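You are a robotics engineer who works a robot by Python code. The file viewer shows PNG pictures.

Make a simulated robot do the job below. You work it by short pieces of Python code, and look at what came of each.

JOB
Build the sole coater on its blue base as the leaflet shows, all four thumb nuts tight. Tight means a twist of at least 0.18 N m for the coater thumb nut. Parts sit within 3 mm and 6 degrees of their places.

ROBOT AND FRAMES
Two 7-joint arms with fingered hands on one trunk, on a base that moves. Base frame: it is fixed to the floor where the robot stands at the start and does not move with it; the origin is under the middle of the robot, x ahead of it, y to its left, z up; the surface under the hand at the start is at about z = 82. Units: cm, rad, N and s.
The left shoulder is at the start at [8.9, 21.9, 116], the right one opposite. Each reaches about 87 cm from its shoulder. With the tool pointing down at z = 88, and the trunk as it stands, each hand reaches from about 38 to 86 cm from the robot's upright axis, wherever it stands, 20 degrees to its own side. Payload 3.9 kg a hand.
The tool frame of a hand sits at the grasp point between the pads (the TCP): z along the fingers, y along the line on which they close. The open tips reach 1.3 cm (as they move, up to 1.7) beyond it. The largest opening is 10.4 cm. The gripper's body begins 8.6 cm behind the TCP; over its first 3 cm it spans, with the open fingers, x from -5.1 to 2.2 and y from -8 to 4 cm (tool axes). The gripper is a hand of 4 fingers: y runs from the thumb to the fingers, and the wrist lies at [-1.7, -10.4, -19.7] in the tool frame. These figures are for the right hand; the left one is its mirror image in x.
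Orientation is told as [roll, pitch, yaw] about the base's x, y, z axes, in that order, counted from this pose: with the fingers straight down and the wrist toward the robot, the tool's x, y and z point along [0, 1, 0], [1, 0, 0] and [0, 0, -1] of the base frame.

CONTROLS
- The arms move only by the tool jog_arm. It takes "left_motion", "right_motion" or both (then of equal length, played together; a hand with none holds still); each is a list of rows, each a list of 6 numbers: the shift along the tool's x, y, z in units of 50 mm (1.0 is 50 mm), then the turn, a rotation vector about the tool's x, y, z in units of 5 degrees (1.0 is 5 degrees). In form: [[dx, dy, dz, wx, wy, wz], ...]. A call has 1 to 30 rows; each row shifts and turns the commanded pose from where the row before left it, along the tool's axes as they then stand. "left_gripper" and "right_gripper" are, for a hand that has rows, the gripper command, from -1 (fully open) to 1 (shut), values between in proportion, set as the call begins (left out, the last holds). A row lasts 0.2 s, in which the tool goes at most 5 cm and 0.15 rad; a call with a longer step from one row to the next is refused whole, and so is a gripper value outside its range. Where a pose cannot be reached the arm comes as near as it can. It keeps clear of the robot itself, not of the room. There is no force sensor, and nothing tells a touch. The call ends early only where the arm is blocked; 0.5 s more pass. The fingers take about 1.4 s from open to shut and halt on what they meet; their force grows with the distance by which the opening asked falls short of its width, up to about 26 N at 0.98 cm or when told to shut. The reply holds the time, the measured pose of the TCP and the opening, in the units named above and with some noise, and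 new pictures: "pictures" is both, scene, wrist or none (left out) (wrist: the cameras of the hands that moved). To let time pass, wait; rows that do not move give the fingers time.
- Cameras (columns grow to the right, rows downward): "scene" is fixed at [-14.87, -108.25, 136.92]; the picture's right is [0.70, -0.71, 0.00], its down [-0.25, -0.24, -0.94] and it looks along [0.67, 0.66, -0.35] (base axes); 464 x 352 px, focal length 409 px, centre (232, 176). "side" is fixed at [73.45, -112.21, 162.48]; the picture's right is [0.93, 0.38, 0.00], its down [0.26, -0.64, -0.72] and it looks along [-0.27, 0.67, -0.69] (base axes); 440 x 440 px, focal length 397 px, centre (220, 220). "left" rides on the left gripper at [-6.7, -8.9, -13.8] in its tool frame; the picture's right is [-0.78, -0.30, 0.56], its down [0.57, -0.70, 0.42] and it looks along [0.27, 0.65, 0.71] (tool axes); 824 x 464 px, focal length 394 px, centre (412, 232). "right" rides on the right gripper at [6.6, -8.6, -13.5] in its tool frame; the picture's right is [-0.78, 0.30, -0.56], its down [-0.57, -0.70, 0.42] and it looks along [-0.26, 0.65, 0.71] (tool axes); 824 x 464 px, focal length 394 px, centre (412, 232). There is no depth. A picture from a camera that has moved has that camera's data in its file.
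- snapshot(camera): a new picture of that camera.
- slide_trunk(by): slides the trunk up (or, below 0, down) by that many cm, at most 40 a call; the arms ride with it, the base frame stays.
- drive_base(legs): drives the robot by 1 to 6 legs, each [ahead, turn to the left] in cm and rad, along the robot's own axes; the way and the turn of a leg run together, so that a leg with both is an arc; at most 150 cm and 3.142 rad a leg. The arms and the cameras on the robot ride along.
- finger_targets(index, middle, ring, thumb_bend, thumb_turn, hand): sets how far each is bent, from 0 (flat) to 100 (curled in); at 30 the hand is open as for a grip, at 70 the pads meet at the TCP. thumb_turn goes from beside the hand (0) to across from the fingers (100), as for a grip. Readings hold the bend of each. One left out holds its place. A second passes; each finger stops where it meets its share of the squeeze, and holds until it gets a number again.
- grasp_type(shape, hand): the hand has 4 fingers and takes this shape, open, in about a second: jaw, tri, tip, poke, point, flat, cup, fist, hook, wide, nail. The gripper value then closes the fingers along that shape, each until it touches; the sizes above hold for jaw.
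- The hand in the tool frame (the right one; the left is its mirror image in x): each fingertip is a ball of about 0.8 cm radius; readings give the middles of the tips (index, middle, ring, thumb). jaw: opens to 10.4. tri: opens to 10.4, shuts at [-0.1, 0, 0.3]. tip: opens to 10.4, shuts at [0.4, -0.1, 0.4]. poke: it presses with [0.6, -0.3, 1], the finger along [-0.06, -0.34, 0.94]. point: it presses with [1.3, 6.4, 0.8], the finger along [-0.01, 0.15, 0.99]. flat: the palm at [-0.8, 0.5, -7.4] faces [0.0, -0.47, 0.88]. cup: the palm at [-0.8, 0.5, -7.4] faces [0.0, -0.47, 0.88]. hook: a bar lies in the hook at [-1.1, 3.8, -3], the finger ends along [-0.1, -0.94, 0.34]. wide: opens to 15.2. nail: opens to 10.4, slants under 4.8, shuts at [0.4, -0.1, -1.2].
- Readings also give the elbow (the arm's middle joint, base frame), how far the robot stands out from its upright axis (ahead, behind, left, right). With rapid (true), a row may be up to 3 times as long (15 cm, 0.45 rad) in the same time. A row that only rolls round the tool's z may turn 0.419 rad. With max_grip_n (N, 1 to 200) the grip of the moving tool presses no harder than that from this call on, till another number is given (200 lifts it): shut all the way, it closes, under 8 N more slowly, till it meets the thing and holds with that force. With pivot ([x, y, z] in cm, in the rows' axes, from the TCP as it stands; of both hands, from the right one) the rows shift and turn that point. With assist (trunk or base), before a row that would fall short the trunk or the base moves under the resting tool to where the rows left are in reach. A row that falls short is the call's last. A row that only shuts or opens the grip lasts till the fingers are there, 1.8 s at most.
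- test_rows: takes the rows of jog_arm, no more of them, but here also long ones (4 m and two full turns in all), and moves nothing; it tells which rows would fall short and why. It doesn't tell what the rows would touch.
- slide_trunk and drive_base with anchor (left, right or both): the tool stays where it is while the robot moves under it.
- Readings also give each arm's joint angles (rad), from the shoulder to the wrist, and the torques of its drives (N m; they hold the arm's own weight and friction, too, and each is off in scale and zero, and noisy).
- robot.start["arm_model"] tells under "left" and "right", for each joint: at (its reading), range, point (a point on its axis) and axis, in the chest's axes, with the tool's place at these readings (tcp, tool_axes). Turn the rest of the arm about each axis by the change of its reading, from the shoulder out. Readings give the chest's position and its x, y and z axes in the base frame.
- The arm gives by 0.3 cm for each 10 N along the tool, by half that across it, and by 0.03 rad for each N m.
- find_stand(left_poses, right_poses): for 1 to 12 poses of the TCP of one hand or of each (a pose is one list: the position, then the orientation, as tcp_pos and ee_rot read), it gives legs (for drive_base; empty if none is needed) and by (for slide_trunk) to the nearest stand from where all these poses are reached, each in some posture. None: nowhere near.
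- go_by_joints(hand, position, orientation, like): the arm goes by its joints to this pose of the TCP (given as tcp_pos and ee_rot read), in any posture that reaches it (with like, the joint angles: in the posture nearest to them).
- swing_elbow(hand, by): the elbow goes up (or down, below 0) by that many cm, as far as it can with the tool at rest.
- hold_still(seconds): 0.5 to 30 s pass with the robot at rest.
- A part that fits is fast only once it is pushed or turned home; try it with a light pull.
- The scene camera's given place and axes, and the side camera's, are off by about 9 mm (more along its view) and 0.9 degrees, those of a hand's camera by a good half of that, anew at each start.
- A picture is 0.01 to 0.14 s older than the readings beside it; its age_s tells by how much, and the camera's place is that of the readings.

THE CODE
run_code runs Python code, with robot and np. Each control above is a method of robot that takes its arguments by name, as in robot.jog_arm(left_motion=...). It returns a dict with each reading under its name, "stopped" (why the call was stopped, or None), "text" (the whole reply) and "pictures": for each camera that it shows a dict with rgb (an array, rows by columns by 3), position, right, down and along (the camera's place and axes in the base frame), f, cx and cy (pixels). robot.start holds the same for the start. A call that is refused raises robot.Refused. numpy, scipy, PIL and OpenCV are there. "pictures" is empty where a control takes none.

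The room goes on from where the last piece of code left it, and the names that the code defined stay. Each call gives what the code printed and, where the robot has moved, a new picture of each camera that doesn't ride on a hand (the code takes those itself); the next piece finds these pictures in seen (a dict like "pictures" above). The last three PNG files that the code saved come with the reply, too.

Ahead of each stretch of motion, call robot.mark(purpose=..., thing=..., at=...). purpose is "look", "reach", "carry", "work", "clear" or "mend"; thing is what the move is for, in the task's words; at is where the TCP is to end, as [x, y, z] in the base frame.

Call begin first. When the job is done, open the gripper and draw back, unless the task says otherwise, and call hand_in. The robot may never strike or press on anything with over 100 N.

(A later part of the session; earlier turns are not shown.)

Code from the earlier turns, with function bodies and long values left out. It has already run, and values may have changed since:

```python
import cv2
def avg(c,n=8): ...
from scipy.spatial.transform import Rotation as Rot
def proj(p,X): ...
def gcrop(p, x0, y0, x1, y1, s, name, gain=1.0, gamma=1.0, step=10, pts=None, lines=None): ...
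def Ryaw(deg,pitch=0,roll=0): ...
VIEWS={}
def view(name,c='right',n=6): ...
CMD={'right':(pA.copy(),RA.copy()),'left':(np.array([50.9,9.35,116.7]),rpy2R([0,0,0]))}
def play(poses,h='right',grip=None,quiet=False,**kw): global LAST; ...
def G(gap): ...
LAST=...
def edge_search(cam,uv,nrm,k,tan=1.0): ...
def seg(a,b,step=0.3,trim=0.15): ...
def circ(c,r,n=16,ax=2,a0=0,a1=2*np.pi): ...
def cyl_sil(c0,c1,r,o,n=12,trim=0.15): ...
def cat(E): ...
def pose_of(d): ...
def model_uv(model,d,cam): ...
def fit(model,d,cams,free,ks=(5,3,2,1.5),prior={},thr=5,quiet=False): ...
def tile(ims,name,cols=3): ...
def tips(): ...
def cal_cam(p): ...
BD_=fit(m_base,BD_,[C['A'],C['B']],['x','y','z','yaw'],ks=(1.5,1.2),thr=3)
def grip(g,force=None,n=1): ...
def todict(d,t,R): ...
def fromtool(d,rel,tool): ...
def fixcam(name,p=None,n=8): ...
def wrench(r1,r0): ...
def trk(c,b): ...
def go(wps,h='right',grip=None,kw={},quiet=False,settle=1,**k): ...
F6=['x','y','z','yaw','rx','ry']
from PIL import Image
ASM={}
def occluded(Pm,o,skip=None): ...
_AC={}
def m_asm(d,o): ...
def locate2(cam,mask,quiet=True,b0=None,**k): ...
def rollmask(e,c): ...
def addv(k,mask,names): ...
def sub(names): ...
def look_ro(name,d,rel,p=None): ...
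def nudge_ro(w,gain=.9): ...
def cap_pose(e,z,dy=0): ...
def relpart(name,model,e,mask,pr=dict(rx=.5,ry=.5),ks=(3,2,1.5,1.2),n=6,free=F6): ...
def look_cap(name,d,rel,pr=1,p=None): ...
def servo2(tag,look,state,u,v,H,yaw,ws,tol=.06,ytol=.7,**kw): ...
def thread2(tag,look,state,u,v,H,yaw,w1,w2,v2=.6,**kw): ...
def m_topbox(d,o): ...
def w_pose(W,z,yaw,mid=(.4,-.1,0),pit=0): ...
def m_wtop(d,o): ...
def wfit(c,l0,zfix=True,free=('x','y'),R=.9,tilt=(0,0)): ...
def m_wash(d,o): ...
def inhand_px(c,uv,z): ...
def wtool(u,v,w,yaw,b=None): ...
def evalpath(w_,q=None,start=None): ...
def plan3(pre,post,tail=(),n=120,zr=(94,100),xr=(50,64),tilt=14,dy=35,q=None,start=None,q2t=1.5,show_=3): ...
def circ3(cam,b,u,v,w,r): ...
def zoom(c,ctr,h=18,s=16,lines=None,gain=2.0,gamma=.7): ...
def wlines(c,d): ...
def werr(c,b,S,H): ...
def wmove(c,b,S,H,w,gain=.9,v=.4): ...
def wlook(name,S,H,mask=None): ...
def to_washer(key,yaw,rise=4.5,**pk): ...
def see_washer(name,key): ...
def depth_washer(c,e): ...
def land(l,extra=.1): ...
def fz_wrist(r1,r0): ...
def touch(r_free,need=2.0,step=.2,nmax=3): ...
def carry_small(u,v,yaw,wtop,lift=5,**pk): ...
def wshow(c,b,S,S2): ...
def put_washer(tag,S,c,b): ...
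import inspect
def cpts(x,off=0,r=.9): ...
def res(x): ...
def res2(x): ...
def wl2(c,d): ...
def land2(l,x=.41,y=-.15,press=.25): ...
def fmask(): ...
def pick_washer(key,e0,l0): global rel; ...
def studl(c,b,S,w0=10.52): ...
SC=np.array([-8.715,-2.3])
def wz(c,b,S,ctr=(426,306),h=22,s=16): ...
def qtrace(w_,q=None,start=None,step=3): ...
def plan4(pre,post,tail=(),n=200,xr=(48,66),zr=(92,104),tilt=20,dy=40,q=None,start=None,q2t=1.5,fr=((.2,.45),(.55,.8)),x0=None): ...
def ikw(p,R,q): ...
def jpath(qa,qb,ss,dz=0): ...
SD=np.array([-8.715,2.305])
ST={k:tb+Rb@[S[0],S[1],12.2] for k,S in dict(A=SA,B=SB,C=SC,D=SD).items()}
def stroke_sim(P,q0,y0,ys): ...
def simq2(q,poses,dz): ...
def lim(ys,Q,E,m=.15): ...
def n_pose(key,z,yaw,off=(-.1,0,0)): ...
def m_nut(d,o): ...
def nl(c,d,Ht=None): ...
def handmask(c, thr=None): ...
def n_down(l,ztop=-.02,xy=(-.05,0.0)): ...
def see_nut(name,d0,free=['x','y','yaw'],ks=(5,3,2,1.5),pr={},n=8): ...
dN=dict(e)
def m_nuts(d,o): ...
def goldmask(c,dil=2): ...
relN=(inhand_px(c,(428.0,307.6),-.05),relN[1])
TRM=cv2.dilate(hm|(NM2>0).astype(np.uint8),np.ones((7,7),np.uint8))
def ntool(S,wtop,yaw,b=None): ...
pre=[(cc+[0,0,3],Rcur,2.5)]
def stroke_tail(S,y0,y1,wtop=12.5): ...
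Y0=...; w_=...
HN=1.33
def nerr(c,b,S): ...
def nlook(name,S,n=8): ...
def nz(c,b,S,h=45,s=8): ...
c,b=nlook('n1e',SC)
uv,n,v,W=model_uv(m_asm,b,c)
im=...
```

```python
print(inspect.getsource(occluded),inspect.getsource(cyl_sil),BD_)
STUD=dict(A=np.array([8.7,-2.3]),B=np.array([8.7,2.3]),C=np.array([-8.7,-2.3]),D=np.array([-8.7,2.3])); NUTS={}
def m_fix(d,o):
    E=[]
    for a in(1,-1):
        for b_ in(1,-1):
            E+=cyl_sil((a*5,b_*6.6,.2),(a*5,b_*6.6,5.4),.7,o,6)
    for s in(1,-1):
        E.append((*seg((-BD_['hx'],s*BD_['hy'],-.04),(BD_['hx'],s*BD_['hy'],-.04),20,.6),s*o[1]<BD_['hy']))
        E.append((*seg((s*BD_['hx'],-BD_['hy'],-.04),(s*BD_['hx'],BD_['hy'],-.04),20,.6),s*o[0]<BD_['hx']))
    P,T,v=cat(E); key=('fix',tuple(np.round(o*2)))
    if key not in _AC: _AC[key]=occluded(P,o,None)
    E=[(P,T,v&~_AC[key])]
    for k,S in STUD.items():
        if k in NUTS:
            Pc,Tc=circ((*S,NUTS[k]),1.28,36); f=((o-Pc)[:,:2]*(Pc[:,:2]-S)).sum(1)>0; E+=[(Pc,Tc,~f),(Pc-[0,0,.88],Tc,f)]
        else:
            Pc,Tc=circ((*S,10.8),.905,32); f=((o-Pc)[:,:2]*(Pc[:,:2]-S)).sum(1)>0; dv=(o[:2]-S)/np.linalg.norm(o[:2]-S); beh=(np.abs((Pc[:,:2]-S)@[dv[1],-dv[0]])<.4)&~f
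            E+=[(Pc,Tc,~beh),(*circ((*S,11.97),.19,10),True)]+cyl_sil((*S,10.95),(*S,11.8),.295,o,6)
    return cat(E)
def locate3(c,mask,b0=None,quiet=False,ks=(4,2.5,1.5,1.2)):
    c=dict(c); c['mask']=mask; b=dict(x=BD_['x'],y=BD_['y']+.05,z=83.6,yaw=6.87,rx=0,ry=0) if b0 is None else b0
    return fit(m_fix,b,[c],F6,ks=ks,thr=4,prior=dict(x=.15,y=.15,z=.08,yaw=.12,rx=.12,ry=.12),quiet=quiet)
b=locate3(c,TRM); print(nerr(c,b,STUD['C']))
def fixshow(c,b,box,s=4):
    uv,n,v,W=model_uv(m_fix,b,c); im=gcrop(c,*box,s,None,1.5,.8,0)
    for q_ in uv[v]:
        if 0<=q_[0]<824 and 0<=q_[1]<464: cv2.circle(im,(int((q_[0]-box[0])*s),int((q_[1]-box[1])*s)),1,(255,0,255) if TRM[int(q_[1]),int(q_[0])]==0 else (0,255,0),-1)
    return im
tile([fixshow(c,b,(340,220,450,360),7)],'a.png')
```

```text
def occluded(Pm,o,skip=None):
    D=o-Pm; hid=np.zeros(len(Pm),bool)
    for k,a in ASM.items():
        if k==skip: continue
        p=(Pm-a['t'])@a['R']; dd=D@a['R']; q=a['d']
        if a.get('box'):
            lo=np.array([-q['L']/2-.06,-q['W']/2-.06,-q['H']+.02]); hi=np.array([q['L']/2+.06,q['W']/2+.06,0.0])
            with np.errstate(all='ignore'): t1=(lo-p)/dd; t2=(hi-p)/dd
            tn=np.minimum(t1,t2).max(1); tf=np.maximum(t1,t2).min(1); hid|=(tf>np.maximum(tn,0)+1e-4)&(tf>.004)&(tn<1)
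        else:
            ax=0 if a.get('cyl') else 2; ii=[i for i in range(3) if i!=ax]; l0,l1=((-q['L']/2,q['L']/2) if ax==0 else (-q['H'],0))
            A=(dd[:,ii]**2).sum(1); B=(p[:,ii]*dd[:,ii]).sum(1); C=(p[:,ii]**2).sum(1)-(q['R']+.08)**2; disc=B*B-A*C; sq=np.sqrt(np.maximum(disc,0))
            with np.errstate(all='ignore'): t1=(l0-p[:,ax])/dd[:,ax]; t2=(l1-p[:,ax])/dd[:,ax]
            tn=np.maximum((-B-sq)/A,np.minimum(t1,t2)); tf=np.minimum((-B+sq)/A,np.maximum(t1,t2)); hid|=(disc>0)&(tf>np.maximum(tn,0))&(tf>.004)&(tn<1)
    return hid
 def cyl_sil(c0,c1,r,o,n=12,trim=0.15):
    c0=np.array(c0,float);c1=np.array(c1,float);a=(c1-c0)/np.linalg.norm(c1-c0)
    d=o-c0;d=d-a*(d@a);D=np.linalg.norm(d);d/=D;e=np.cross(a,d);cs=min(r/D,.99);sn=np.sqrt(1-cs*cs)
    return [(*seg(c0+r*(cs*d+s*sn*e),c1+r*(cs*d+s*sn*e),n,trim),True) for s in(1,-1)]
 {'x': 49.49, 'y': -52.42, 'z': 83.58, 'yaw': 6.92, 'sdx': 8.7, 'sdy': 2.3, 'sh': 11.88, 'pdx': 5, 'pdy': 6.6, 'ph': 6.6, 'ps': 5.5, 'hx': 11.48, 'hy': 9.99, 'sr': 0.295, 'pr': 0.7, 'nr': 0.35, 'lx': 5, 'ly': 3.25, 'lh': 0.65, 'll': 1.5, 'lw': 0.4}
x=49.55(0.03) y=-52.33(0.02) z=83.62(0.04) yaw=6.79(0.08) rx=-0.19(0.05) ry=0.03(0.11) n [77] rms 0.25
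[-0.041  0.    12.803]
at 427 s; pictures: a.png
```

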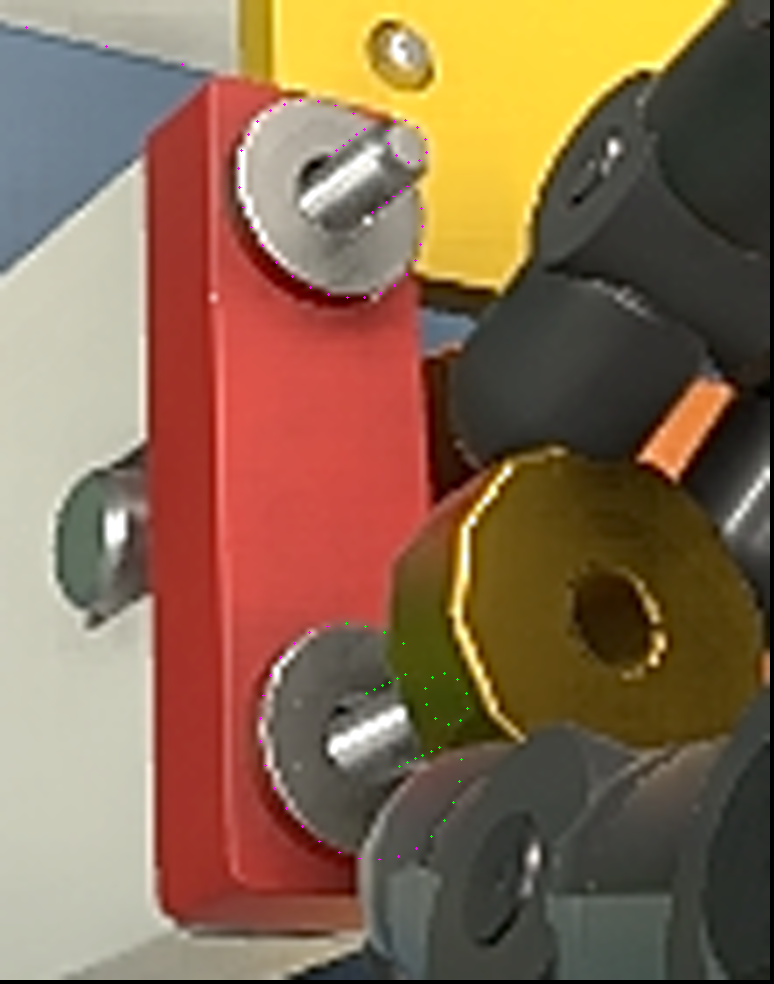

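```python
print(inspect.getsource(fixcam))
c['mask']=goldmask(c); t,R=c['tool']
e=fit(m_nuts,dict(fromtool(dN,relN,c['tool']),yaw=fromtool(dN,relN,c['tool'])['yaw']-7),[c],['x','y','yaw','rx','ry'],ks=(2,1.5,1.2),prior=dict(rx=2,ry=2)); te,Re=pose_of(e); print((R.T@(te-t)).round(2),(R.T@Re[:,2]).round(3),proj(c,te))
sd=fixcam(avg('side',24),'side') if len(inspect.signature(fixcam).parameters)>1 else fixcam('side')
```

```text
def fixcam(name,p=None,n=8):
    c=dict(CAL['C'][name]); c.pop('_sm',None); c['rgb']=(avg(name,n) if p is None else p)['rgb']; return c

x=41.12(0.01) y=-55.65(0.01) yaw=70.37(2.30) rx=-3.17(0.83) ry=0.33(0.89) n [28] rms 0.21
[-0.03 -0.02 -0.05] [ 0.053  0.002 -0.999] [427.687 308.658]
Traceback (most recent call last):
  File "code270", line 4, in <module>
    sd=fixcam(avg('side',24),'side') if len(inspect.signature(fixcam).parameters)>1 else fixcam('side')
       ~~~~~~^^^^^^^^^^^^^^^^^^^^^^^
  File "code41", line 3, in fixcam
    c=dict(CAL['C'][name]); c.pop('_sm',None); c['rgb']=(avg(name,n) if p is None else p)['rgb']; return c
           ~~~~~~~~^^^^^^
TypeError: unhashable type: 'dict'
at 427 s; pictures: none, as the robot has not moved
```

```python
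sd=fixcam('side',n=24); ec=dict(e); u=proj(sd,te)
bs=dict(b); uvs,_,vs,_=model_uv(m_fix,bs,sd)
sm=np.zeros(sd['rgb'].shape[:2],np.uint8); sm[:232,:178]=1; sm[:230,186:205]=1; cv2.circle(sm,(int(u[0]),int(u[1])),8,1,-1); sd['mask']=sm
bs=fit(m_fix,bs,[sd],['x','y','yaw'],ks=(2,1.5,1.2),thr=4); 
tb,Rb=pose_of(b); ts,Rs=pose_of(bs); ims=[zoom(sd,u+[0,4],16,16,gain=1.5)]
for z in(-.2,-.05,.1,.25):
    l=inhand_px(c,proj(c,te),z); X=Rb.T@(t+R@l-tb); d_=todict(dN,ts+Rs@X,Rs@Rb.T@Re)
    ims.append(zoom(sd,u+[0,4],16,16,gain=1.5,lines=nl(sd,d_)+[circ3(sd,bs,*STUD[k],10.8,.9) for k in 'CD']))
tile(ims,'a.png',cols=3)
```

```text
x=49.56(0.01) y=-52.53(0.02) yaw=6.74(0.11) n [154] rms 0.23
at 427 s; pictures: a.png
```

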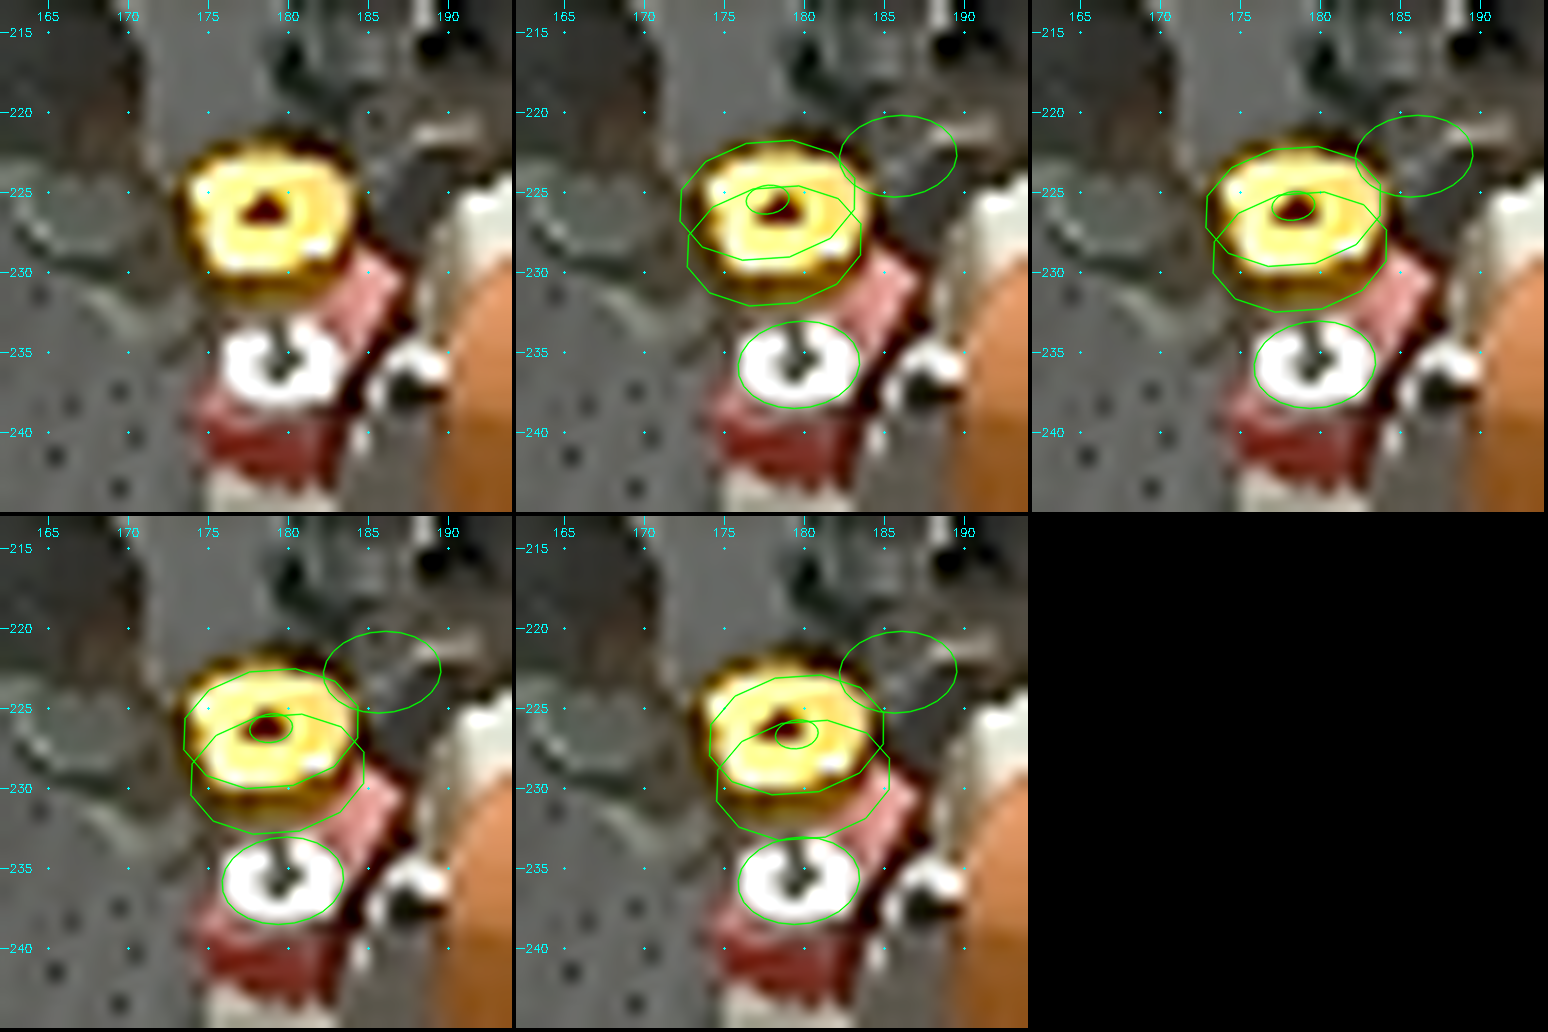

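```python
Rn=R.T@Re; Rn=Rot.from_rotvec(-.6*np.cross([0,0,-1.],Rn[:,2])).as_matrix()@Rn; relN=(inhand_px(c,(427.7,308.3),.06),Rn); print(relN[0],Rn[:,2],nerr(c,b,STUD['C']))
def nlook(name,S,n=8,b0=None):
    p=view(name,n=n); c=cal_cam(p); b=locate3(c,TRM,b0); print('err',nerr(c,b,S).round(3),end=' '); trk(c,b); return c,b
def nmove(c,b,S,w,gain=.9,v=.3):
    er=nerr(c,b,S); tb,Rb=pose_of(b); cc,Rcur=CMD['right']; go([(cc+Rb@[-gain*er[0],-gain*er[1],w-er[2]],Rcur)],v=v,quiet=True)
S=STUD['C']; nmove(c,b,S,12.15); r_free=LAST; c,b=nlook('n1f',S); print(tips().tolist())
tile([zoom(c,(415,312),45,8,gain=1.6),nz(c,b,S)],'a.png')
```

```text
[-0.08   0.072  0.06 ] [ 0.021  0.001 -1.   ] [ 0.046 -0.006 12.694]
x=49.49(0.03) y=-52.46(0.02) z=83.56(0.03) yaw=6.87(0.09) rx=-0.22(0.05) ry=0.01(0.11) n [70] rms 0.22
err [ 0.031 -0.109 12.153] true-cmd [ 0.01  -0.103 -0.063] [-0.02 -0.05  0.14]
[[0.82, 1.58, 0.51], [-1.1, 1.53, 0.44], [-3.01, -0.44, -6.53], [-0.02, -1.92, 0.28]]
at 428 s; pictures: scene, side, a.png
```

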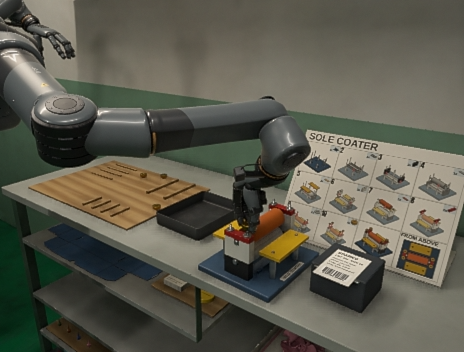

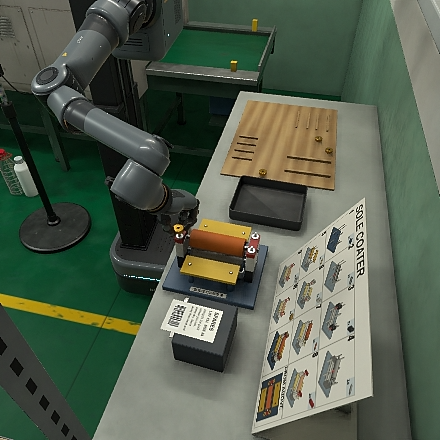

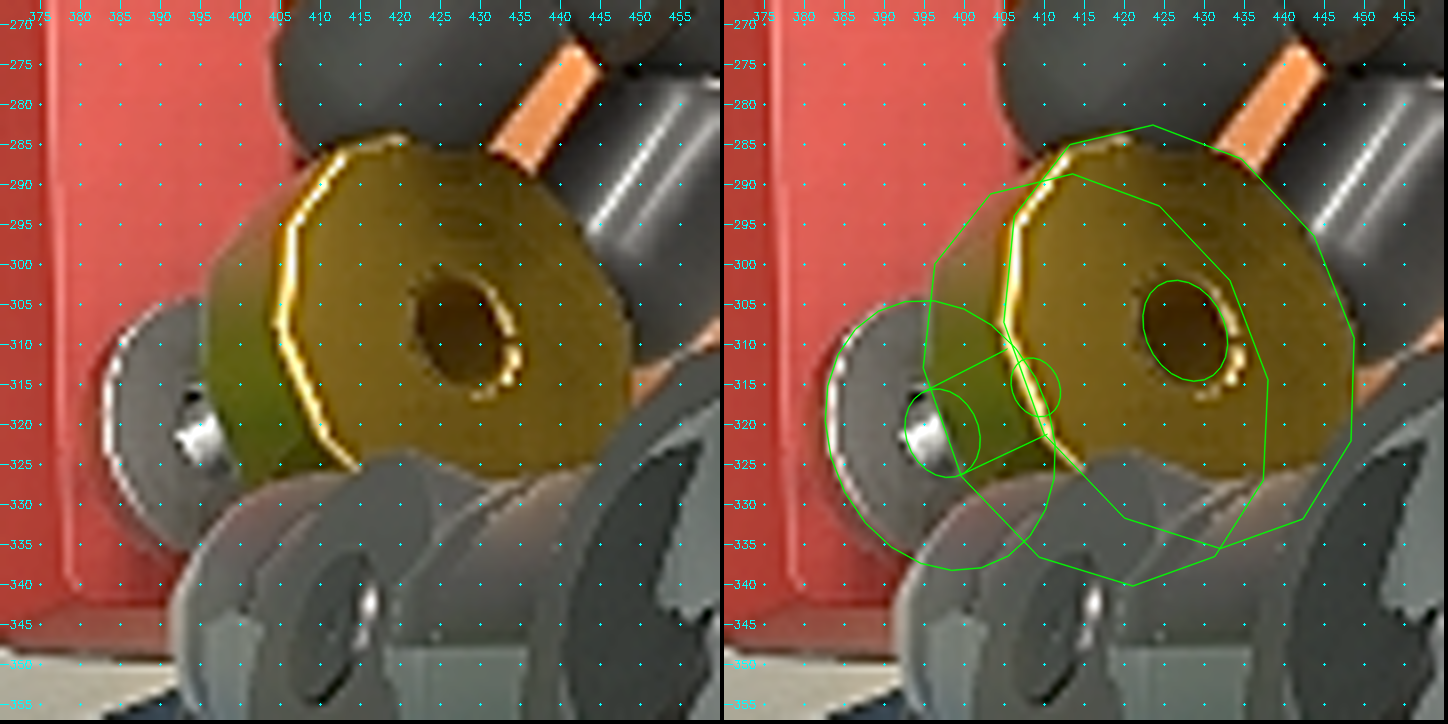

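```python
er=nerr(c,b,S); tb,Rb=pose_of(b); cc,Rcur=CMD['right']; d=Rb@[-.75*er[0],-.75*er[1],0]
robot.mark(purpose='carry',thing='thumb nut',at=(cc+[0,0,-.5]).round(1).tolist())
go([(cc+d+[0,0,-.08],Rcur,.12),(cc+d+[0,0,-.45],Rcur,.15)],rad=.03); print(wrench(LAST,r_free)[0].round(2),fz_wrist(LAST,r_free))
c,b=nlook('n1g',S); print(tips().tolist())
tile([zoom(c,(415,312),45,8,gain=1.6),nz(c,b,S)],'a.png')
```

```text
t=429.2 right tcp [ 41.04 -55.72  96.58] ypr [70.1  0.2 -0.2] err [ 0.04 -0.02 -0.16] rerr [-0.22 -0.1   0.13] gap 1.74 stop None q [-0.52  1.12  0.6   1.42  1.85 -1.56 -1.55] ch 130.72
[ 0.3  -0.9  -1.34  0.19  0.03  0.06] -1.8219010048126498
x=49.49(0.03) y=-52.46(0.02) z=83.56(0.03) yaw=6.89(0.10) rx=-0.22(0.05) ry=0.00(0.11) n [61] rms 0.25
err [ 0.055  0.059 11.686] true-cmd [ 0.046 -0.011 -0.081] [-0.02 -0.09  0.13]
[[0.82, 1.58, 0.51], [-1.1, 1.53, 0.44], [-3.01, -0.44, -6.53], [-0.02, -1.92, 0.28]]
at 429 s; pictures: scene, side, a.png
```

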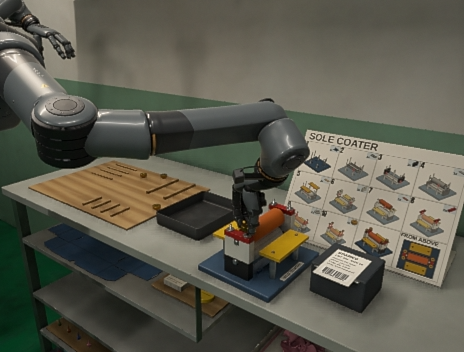

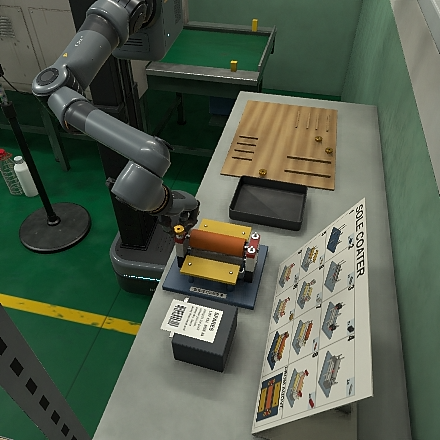

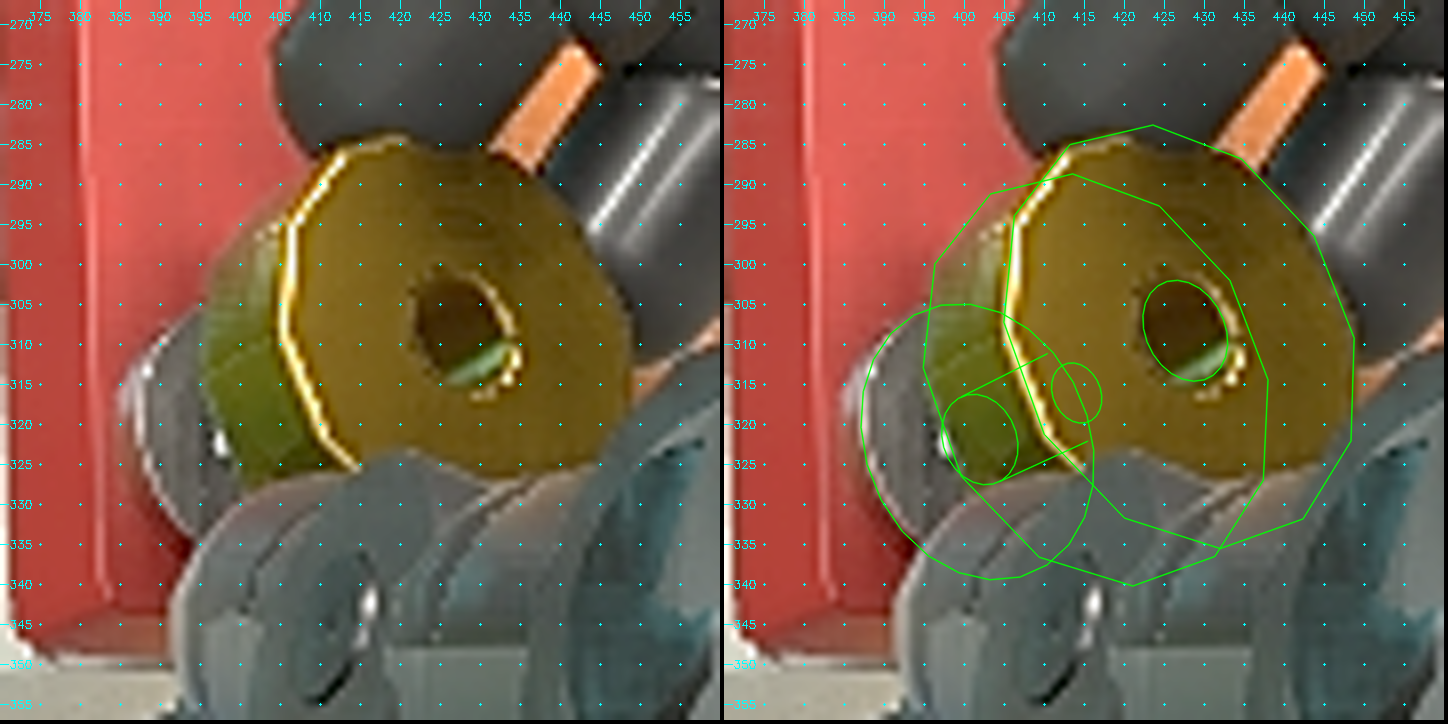

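```python
r_free=LAST
er=nerr(c,b,S); tb,Rb=pose_of(b); cc,Rcur=CMD['right']; d=Rb@[-.4*er[0],-.4*er[1],0]
for i in range(3):
    cc,Rcur=CMD['right']; go([(cc+d+[0,0,-.22],Rcur,.15)],quiet=True); d=d*0; f_=wrench(LAST,r_free)[0]; print(f_.round(2),round(fz_wrist(LAST,r_free),1))
    c,b=nlook(f'n1h{i}',S)
    if f_[2]>2.5: break
print(tips().tolist())
tile([zoom(c,(415,312),45,8,gain=1.6),nz(c,b,S)],'a.png')
```

```text
[ 0.16  2.12  1.43 -0.38 -0.12 -0.13] 3.7
x=49.47(0.03) y=-52.49(0.02) z=83.63(0.03) yaw=6.86(0.11) rx=-0.17(0.05) ry=0.02(0.11) n [55] rms 0.24
err [ 0.077  0.018 11.523] true-cmd [ 0.092 -0.023 -0.023] [-0.06 -0.09  0.13]
[ 1.96  2.06  0.58 -0.3   0.19  0.07] 4.5
x=49.44(0.04) y=-52.44(0.03) z=83.58(0.05) yaw=6.87(0.11) rx=-0.13(0.05) ry=0.01(0.11) n [47] rms 0.22
err [ 0.05  -0.006 11.299] true-cmd [ 0.069 -0.05  -0.027] [-0.04 -0.04  0.12]
[ 5.35 -0.58 -1.66  0.54  0.79  0.44] 6.6
x=49.45(0.04) y=-52.52(0.04) z=83.53(0.05) yaw=6.87(0.11) rx=-0.24(0.06) ry=-0.01(0.11) n [43] rms 0.26
err [ 0.138  0.032 10.967] true-cmd [ 0.152 -0.002 -0.139] [-0.01 -0.03  0.14]
[[0.85, 1.65, 0.28], [-1.1, 1.53, 0.44], [-3.01, -0.44, -6.53], [-0.02, -1.92, 0.28]]
at 432 s; pictures: scene, side, a.png
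```

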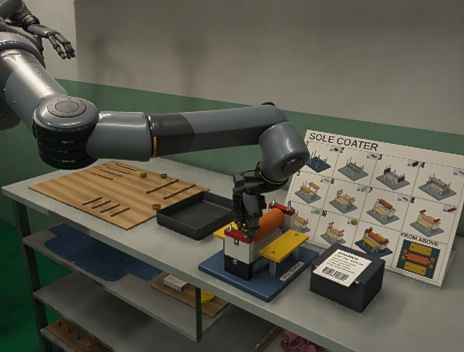

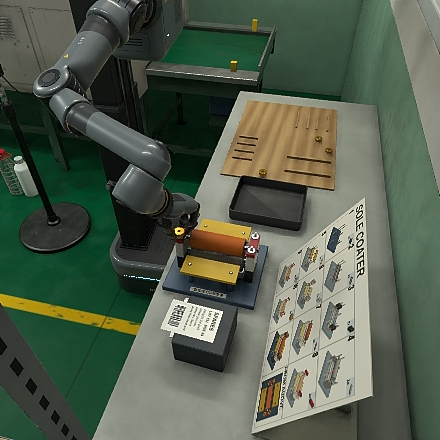

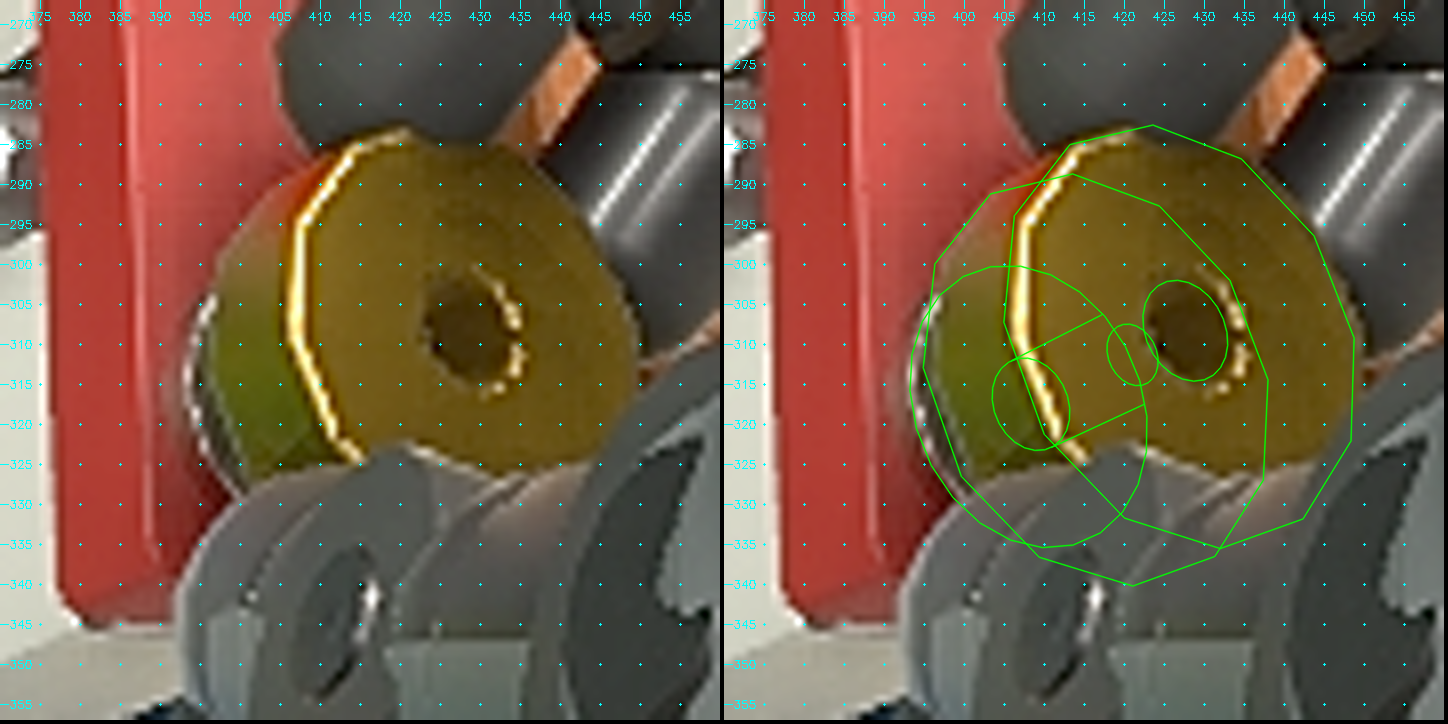

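```python
def nut_on(c,b,S,w0=None,yaw0=None,quiet=True,mask=None):
    """nut top height w and its yaw (mod 30, base frame), assuming that it sits on the stud's axis"""
    c=dict(c); c['mask']=goldmask(c,1) if mask is None else mask; tb,Rb=pose_of(b); t,R=c['tool']
    if w0 is None:
        px=proj(c,t+R@relN[0]); ws=np.arange(11.5,14,.02); w0=ws[np.argmin(np.linalg.norm(proj(c,tb+np.c_[S[0]+0*ws,S[1]+0*ws,ws]@Rb.T)-px,axis=1))]
    X=tb+Rb@[S[0],S[1],w0]; best=None
    e=dict(dN,x=X[0],y=X[1],z=X[2],yaw=0,rx=b['rx'],ry=b['ry']); e=fit(m_nuts,e,[c],['x','y'],ks=(4,2.5),quiet=True)
    sc=[]
    for y in np.arange(0,30,2.):
        uv,n,v,W=model_uv(m_nut,dict(e,yaw=y),c); v=v&(c['mask'][uv[:,1].astype(int),uv[:,0].astype(int)]==0); v[-16:]=False; v[:48]&=v[48:96]|True
        off,st=edge_search(c,uv,n,1.5); ok=v&(st>5); A=np.c_[n[ok],np.ones(ok.sum()),(np.arange(len(uv))<48)[ok]&v[48:96].tolist().__len__()*0+0] if False else np.c_[n[ok],np.ones(ok.sum())]
        r=off[ok]-A@np.linalg.lstsq(A,off[ok],rcond=None)[0]; sc.append(np.mean(np.minimum(r*r,.5)))
    e['yaw']=2.*np.argmin(sc); e=fit(m_nuts,e,[c],['x','y','yaw'],ks=(2,1.5,1.2),quiet=quiet)
    px=proj(c,pose_of(e)[0]); ws=np.arange(11.5,14,.005); dd=proj(c,tb+np.c_[S[0]+0*ws,S[1]+0*ws,ws]@Rb.T)-px; i=np.argmin(np.linalg.norm(dd,axis=1))
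    X=tb+Rb@[S[0],S[1],ws[i]]; print('nut top w %.3f side %.2f px yaw %.1f in tool'%(ws[i],np.linalg.norm(dd[i]),e['yaw']%30),(R.T@(X-t)).round(2),px.round(1)); return e,ws[i]
for nm in('n1g','n1h0','n1h1','n1h2'):
    c_=cal_cam(VIEWS[nm]); b_=locate3(c_,TRM,quiet=True); e,w=nut_on(c_,b_,S); print(VIEWS[nm]['read']['right_tcp_pos'],VIEWS[nm]['read']['right_joint torques'])
tile([zoom(c,(415,312),45,8,gain=1.6,lines=nl(c,e)),fixshow(c,b,(340,220,450,360),5)],'a.png')
```

```text
nut top w 13.090 side 0.60 px yaw 12.3 in tool [-0.09 -0.01 -0.01] [428.1 308.8]
[41.04, -55.72, 96.58] [3.17, 14.39, 9.6, 3.19, 0.23, 0.22, 0.06]
nut top w 12.940 side 0.71 px yaw 10.2 in tool [-0.05  0.02 -0.03] [428.3 309. ]
[41.09, -55.76, 96.51] [2.74, 13.62, 9.31, 2.49, -0.02, 0.06, 0.04]
nut top w 12.680 side 0.70 px yaw 10.9 in tool [-0.06  0.05  0.01] [428.2 308.8]
[40.99, -55.77, 96.27] [2.37, 13.5, 9.62, 2.25, -0.08, 0.04, 0.07]
nut top w 12.495 side 0.34 px yaw 11.4 in tool [-0.   -0.02 -0.14] [428.5 308.1]
[41.14, -55.73, 95.76] [1.55, 14.36, 9.91, 2.59, -0.2, 0.04, 0.04]
at 432 s; pictures: a.png
```

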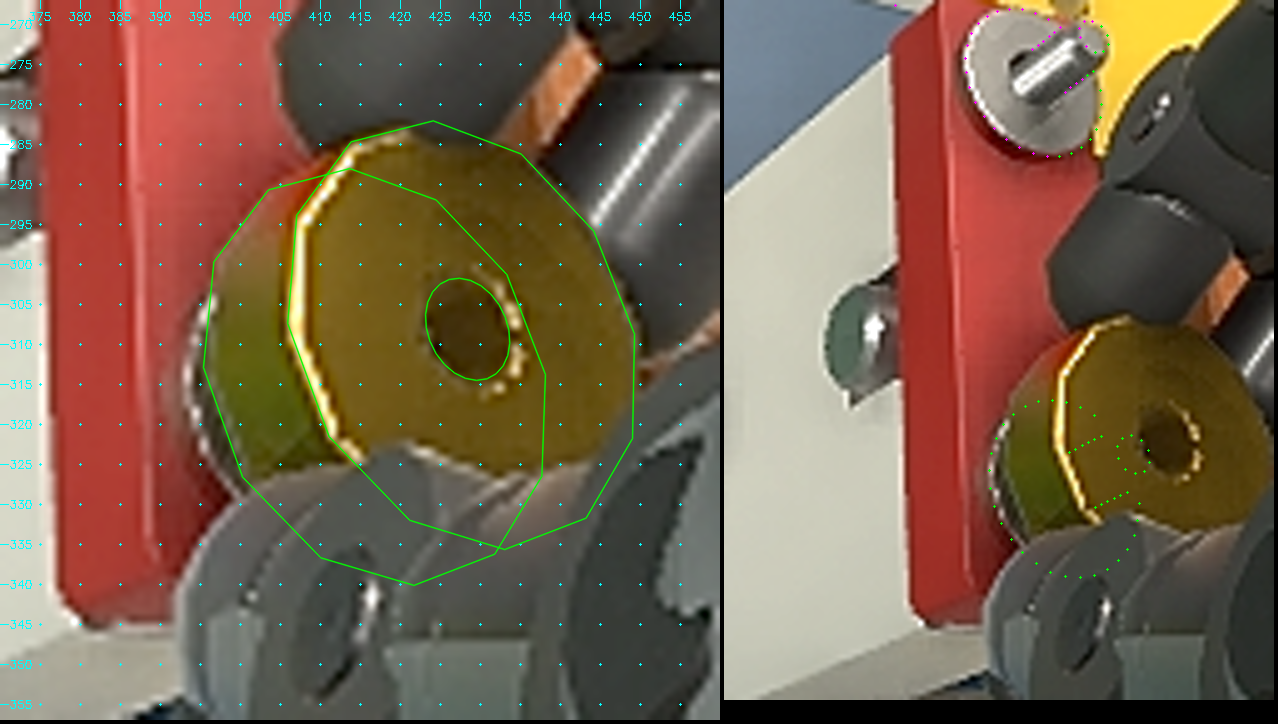

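```python
def roll_to(y1,P1=None,rate=.14,grip=None,settle=1,**kw):
    P0,R0_=CMD['right']; y0=YAW[0]; P1=P0 if P1 is None else np.array(P1,float)
    D=np.radians(abs(y1-y0)); v=[]; 
    n=max(2,int(np.ceil(D/rate+1.0))); wts=np.minimum(1,np.minimum(np.arange(1,n+1),np.arange(n,0,-1))/2.); s=np.cumsum(wts)/wts.sum()
    po=[(P0+(P1-P0)*x,Ryaw(y0+(y1-y0)*x)) for x in s]; YAW[0]=y1
    return play(po+[po[-1]]*settle,grip=grip,**kw)
YAW=[70.]
def nstate(name,k,b0=None):
    p=view(name,n=8); c=cal_cam(p); b=locate3(c,TRM,b0); trk(c,b); e,w=nut_on(c,b,STUD[k]); print('tips',tips()[[0,1,3]].tolist(),'tq',LAST['right_joint torques']); return c,b,e,w
robot.mark(purpose='work',thing='thumb nut',at=CMD['right'][0].round(1).tolist())
cc=CMD['right'][0]; print(cc)
roll_to(-15,cc+[-.03,.03,0])
c,b,e,w=nstate('n1s1a','C')
tile([zoom(c,(415,312),45,8,gain=1.6,lines=nl(c,e)),fixshow(c,b,(300,220,500,400),4)],'a.png')
```

```text
[ 40.985 -55.731  96.076]
t=434.3 right tcp [ 41.17 -55.7   95.77] ypr [-15.2   0.1   0.3] err [ 0.22  0.   -0.31] rerr [ 0.29 -0.02 -0.24] gap 1.82 stop None q [-0.86  0.79  0.61  2.02  0.92 -0.86  0.25] ch 130.75
x=49.42(0.02) y=-52.40(0.01) z=83.51(0.02) yaw=6.72(0.02) rx=-0.03(0.04) ry=-0.10(0.07) n [151] rms 0.26
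true-cmd [ 0.208 -0.049 -0.071] [ 0.3   0.04 -0.06]
nut top w 12.540 side 0.35 px yaw 24.6 in tool [-0.01 -0.03 -0.11] [428.  307.9]
tips [[0.85, 1.65, 0.28], [-1.1, 1.53, 0.44], [-0.02, -1.92, 0.28]] tq [-1.65, 7.47, 10.16, 3.44, -1.43, 0.52, 0.0]
at 434 s; pictures: scene, side, a.png
```

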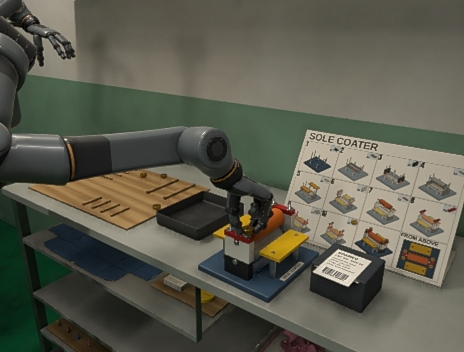

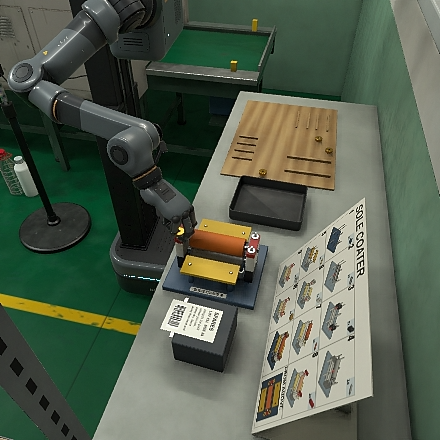

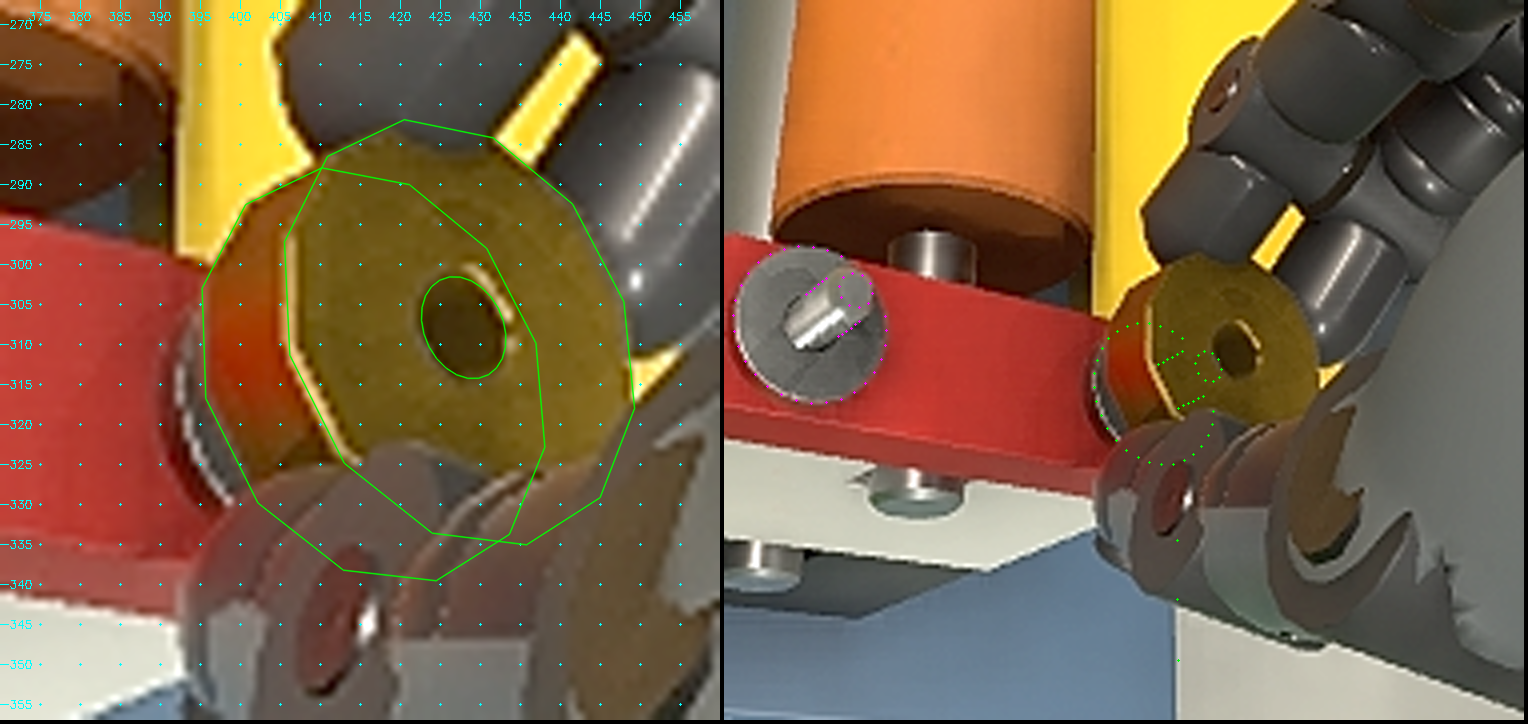

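```python
cc=CMD['right'][0]
roll_to(-100,cc+[-.05,.08,-.02])
c,b,e,w=nstate('n1s1b','C')
tile([zoom(c,(415,312),45,8,gain=1.6,lines=nl(c,e)),fixshow(c,b,(300,220,500,400),4)],'a.png'); Image.fromarray(c['rgb']).save('b.png')
```

```text
t=437.1 right tcp [ 41.08 -55.64  96.11] ypr [-100.2   -0.2    0. ] err [ 0.18 -0.02  0.05] rerr [-0.23  0.04 -0.21] gap 1.68 stop None q [-0.34  0.58  0.4   1.92  0.01 -1.82  1.59] ch 130.84
x=49.38(0.02) y=-52.45(0.02) z=83.50(0.03) yaw=6.71(0.06) rx=-0.05(0.10) ry=-0.02(0.08) n [13] rms 0.22
true-cmd [ 0.289 -0.04   0.076] [-0.19  0.1  -0.02]
nut top w 12.440 side 1.59 px yaw 24.8 in tool [-0.05  0.1   0.11] [426.  306.3]
tips [[0.84, 1.6, 0.45], [-1.15, 1.49, 0.46], [-0.02, -1.92, 0.28]] tq [2.89, 8.71, 6.21, 5.98, -0.75, -0.7, -0.05]
at 437 s; pictures: scene, side, a.png, b.png
```

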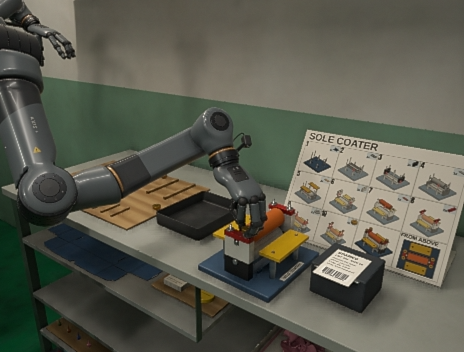

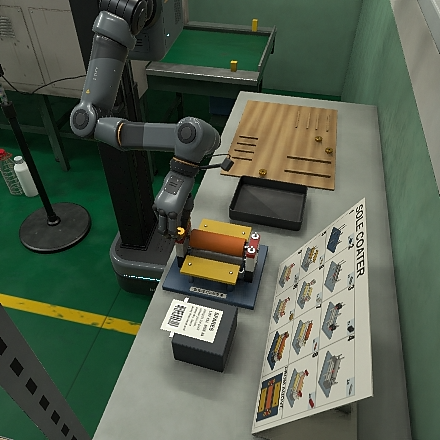

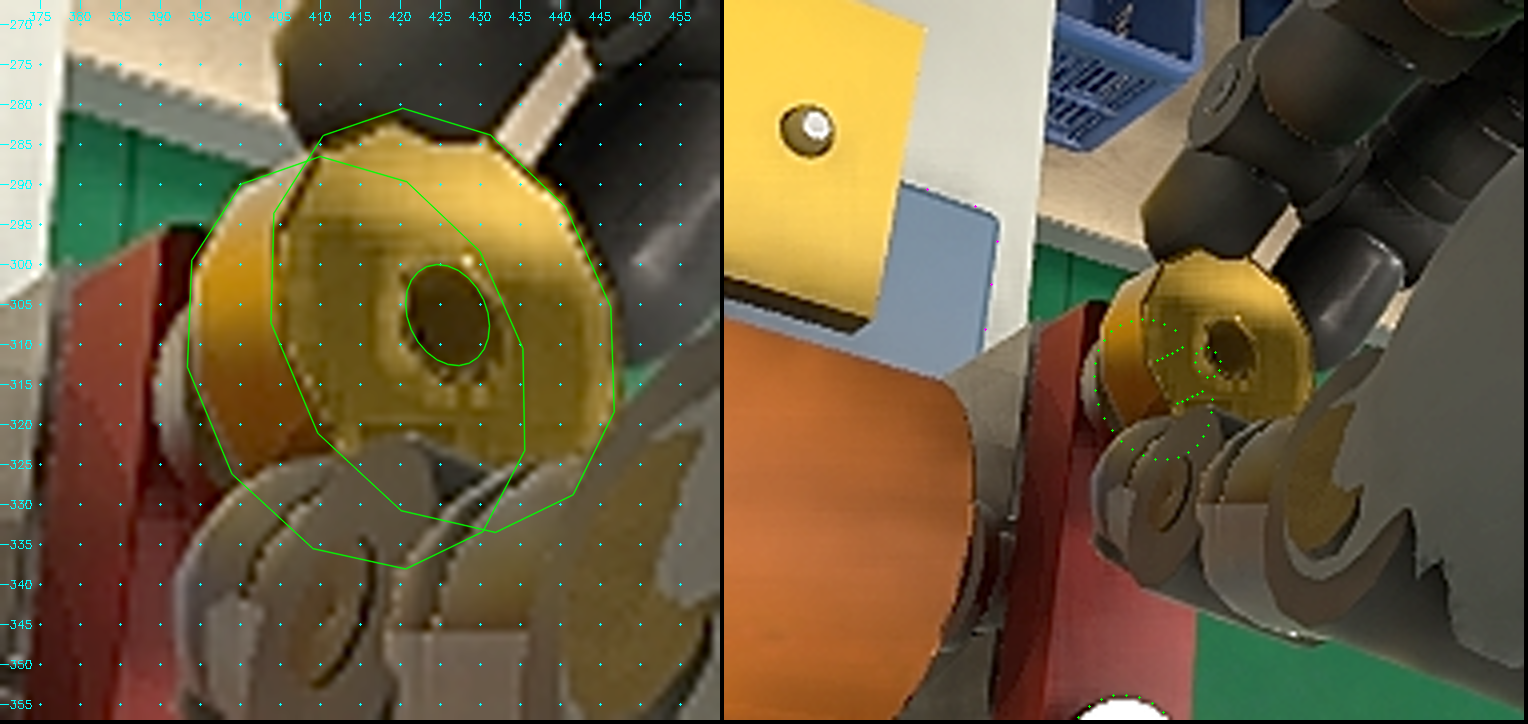

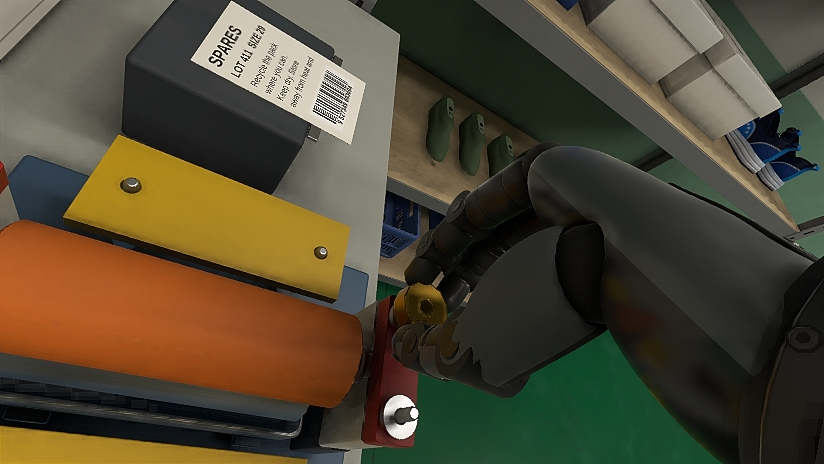

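```python
TRM0=TRM.copy(); TRM=TRM0.copy(); TRM[385:,:425]=0; TRM[405:,:470]=0
r1=LAST
grip(G(3.1),n=2); print(wrench(r1,LAST)[0].round(2))
c,b,e,w=nstate('n1s1c','C')
sd=fixcam('side',n=16); sc=fixcam('scene',n=16)
tile([zoom(c,(415,312),45,8,gain=1.3,lines=nl(c,e)),fixshow(c,b,(300,250,500,460),4),zoom(sd,proj(sd,ST['C']),14,16,gain=1.3),zoom(sc,proj(sc,ST['C']),14,16,gain=1.6)],'a.png',cols=2)
```

```text
t=438.4 right tcp [ 40.82 -55.55  95.99] ypr [-99.9  -0.2  -0.2] err [-0.08  0.07 -0.07] rerr [-0.13  0.26  0.13] gap 3.01 stop None q [-0.34  0.58  0.4   1.92  0.01 -1.82  1.59] ch 130.8
 tips [[0.88, 2.32, 0.4], [-1.09, 2.26, 0.37], [-2.98, -0.66, -5.54], [0.09, -2.48, 0.29]] [57.0, 58.0, 96.0, 59.0, 100.0]
[ 3.26 -3.46  1.29  0.13 -0.15  0.19]
x=49.41(0.01) y=-52.38(0.01) z=83.56(0.02) yaw=7.04(0.06) rx=0.11(0.07) ry=-0.19(0.08) n [56] rms 0.32
true-cmd [ 0.121  0.042 -0.004] [-0.28  0.4  -0.05]
nut top w 12.450 side 1.34 px yaw 28.4 in tool [0.13 0.15 0.02] [424.6 303.1]
tips [[0.88, 2.32, 0.4], [-1.09, 2.26, 0.37], [0.09, -2.48, 0.29]] tq [4.24, 10.47, 7.25, 6.56, -1.22, 0.33, 0.06]
at 438 s; pictures: scene, side, a.png
```

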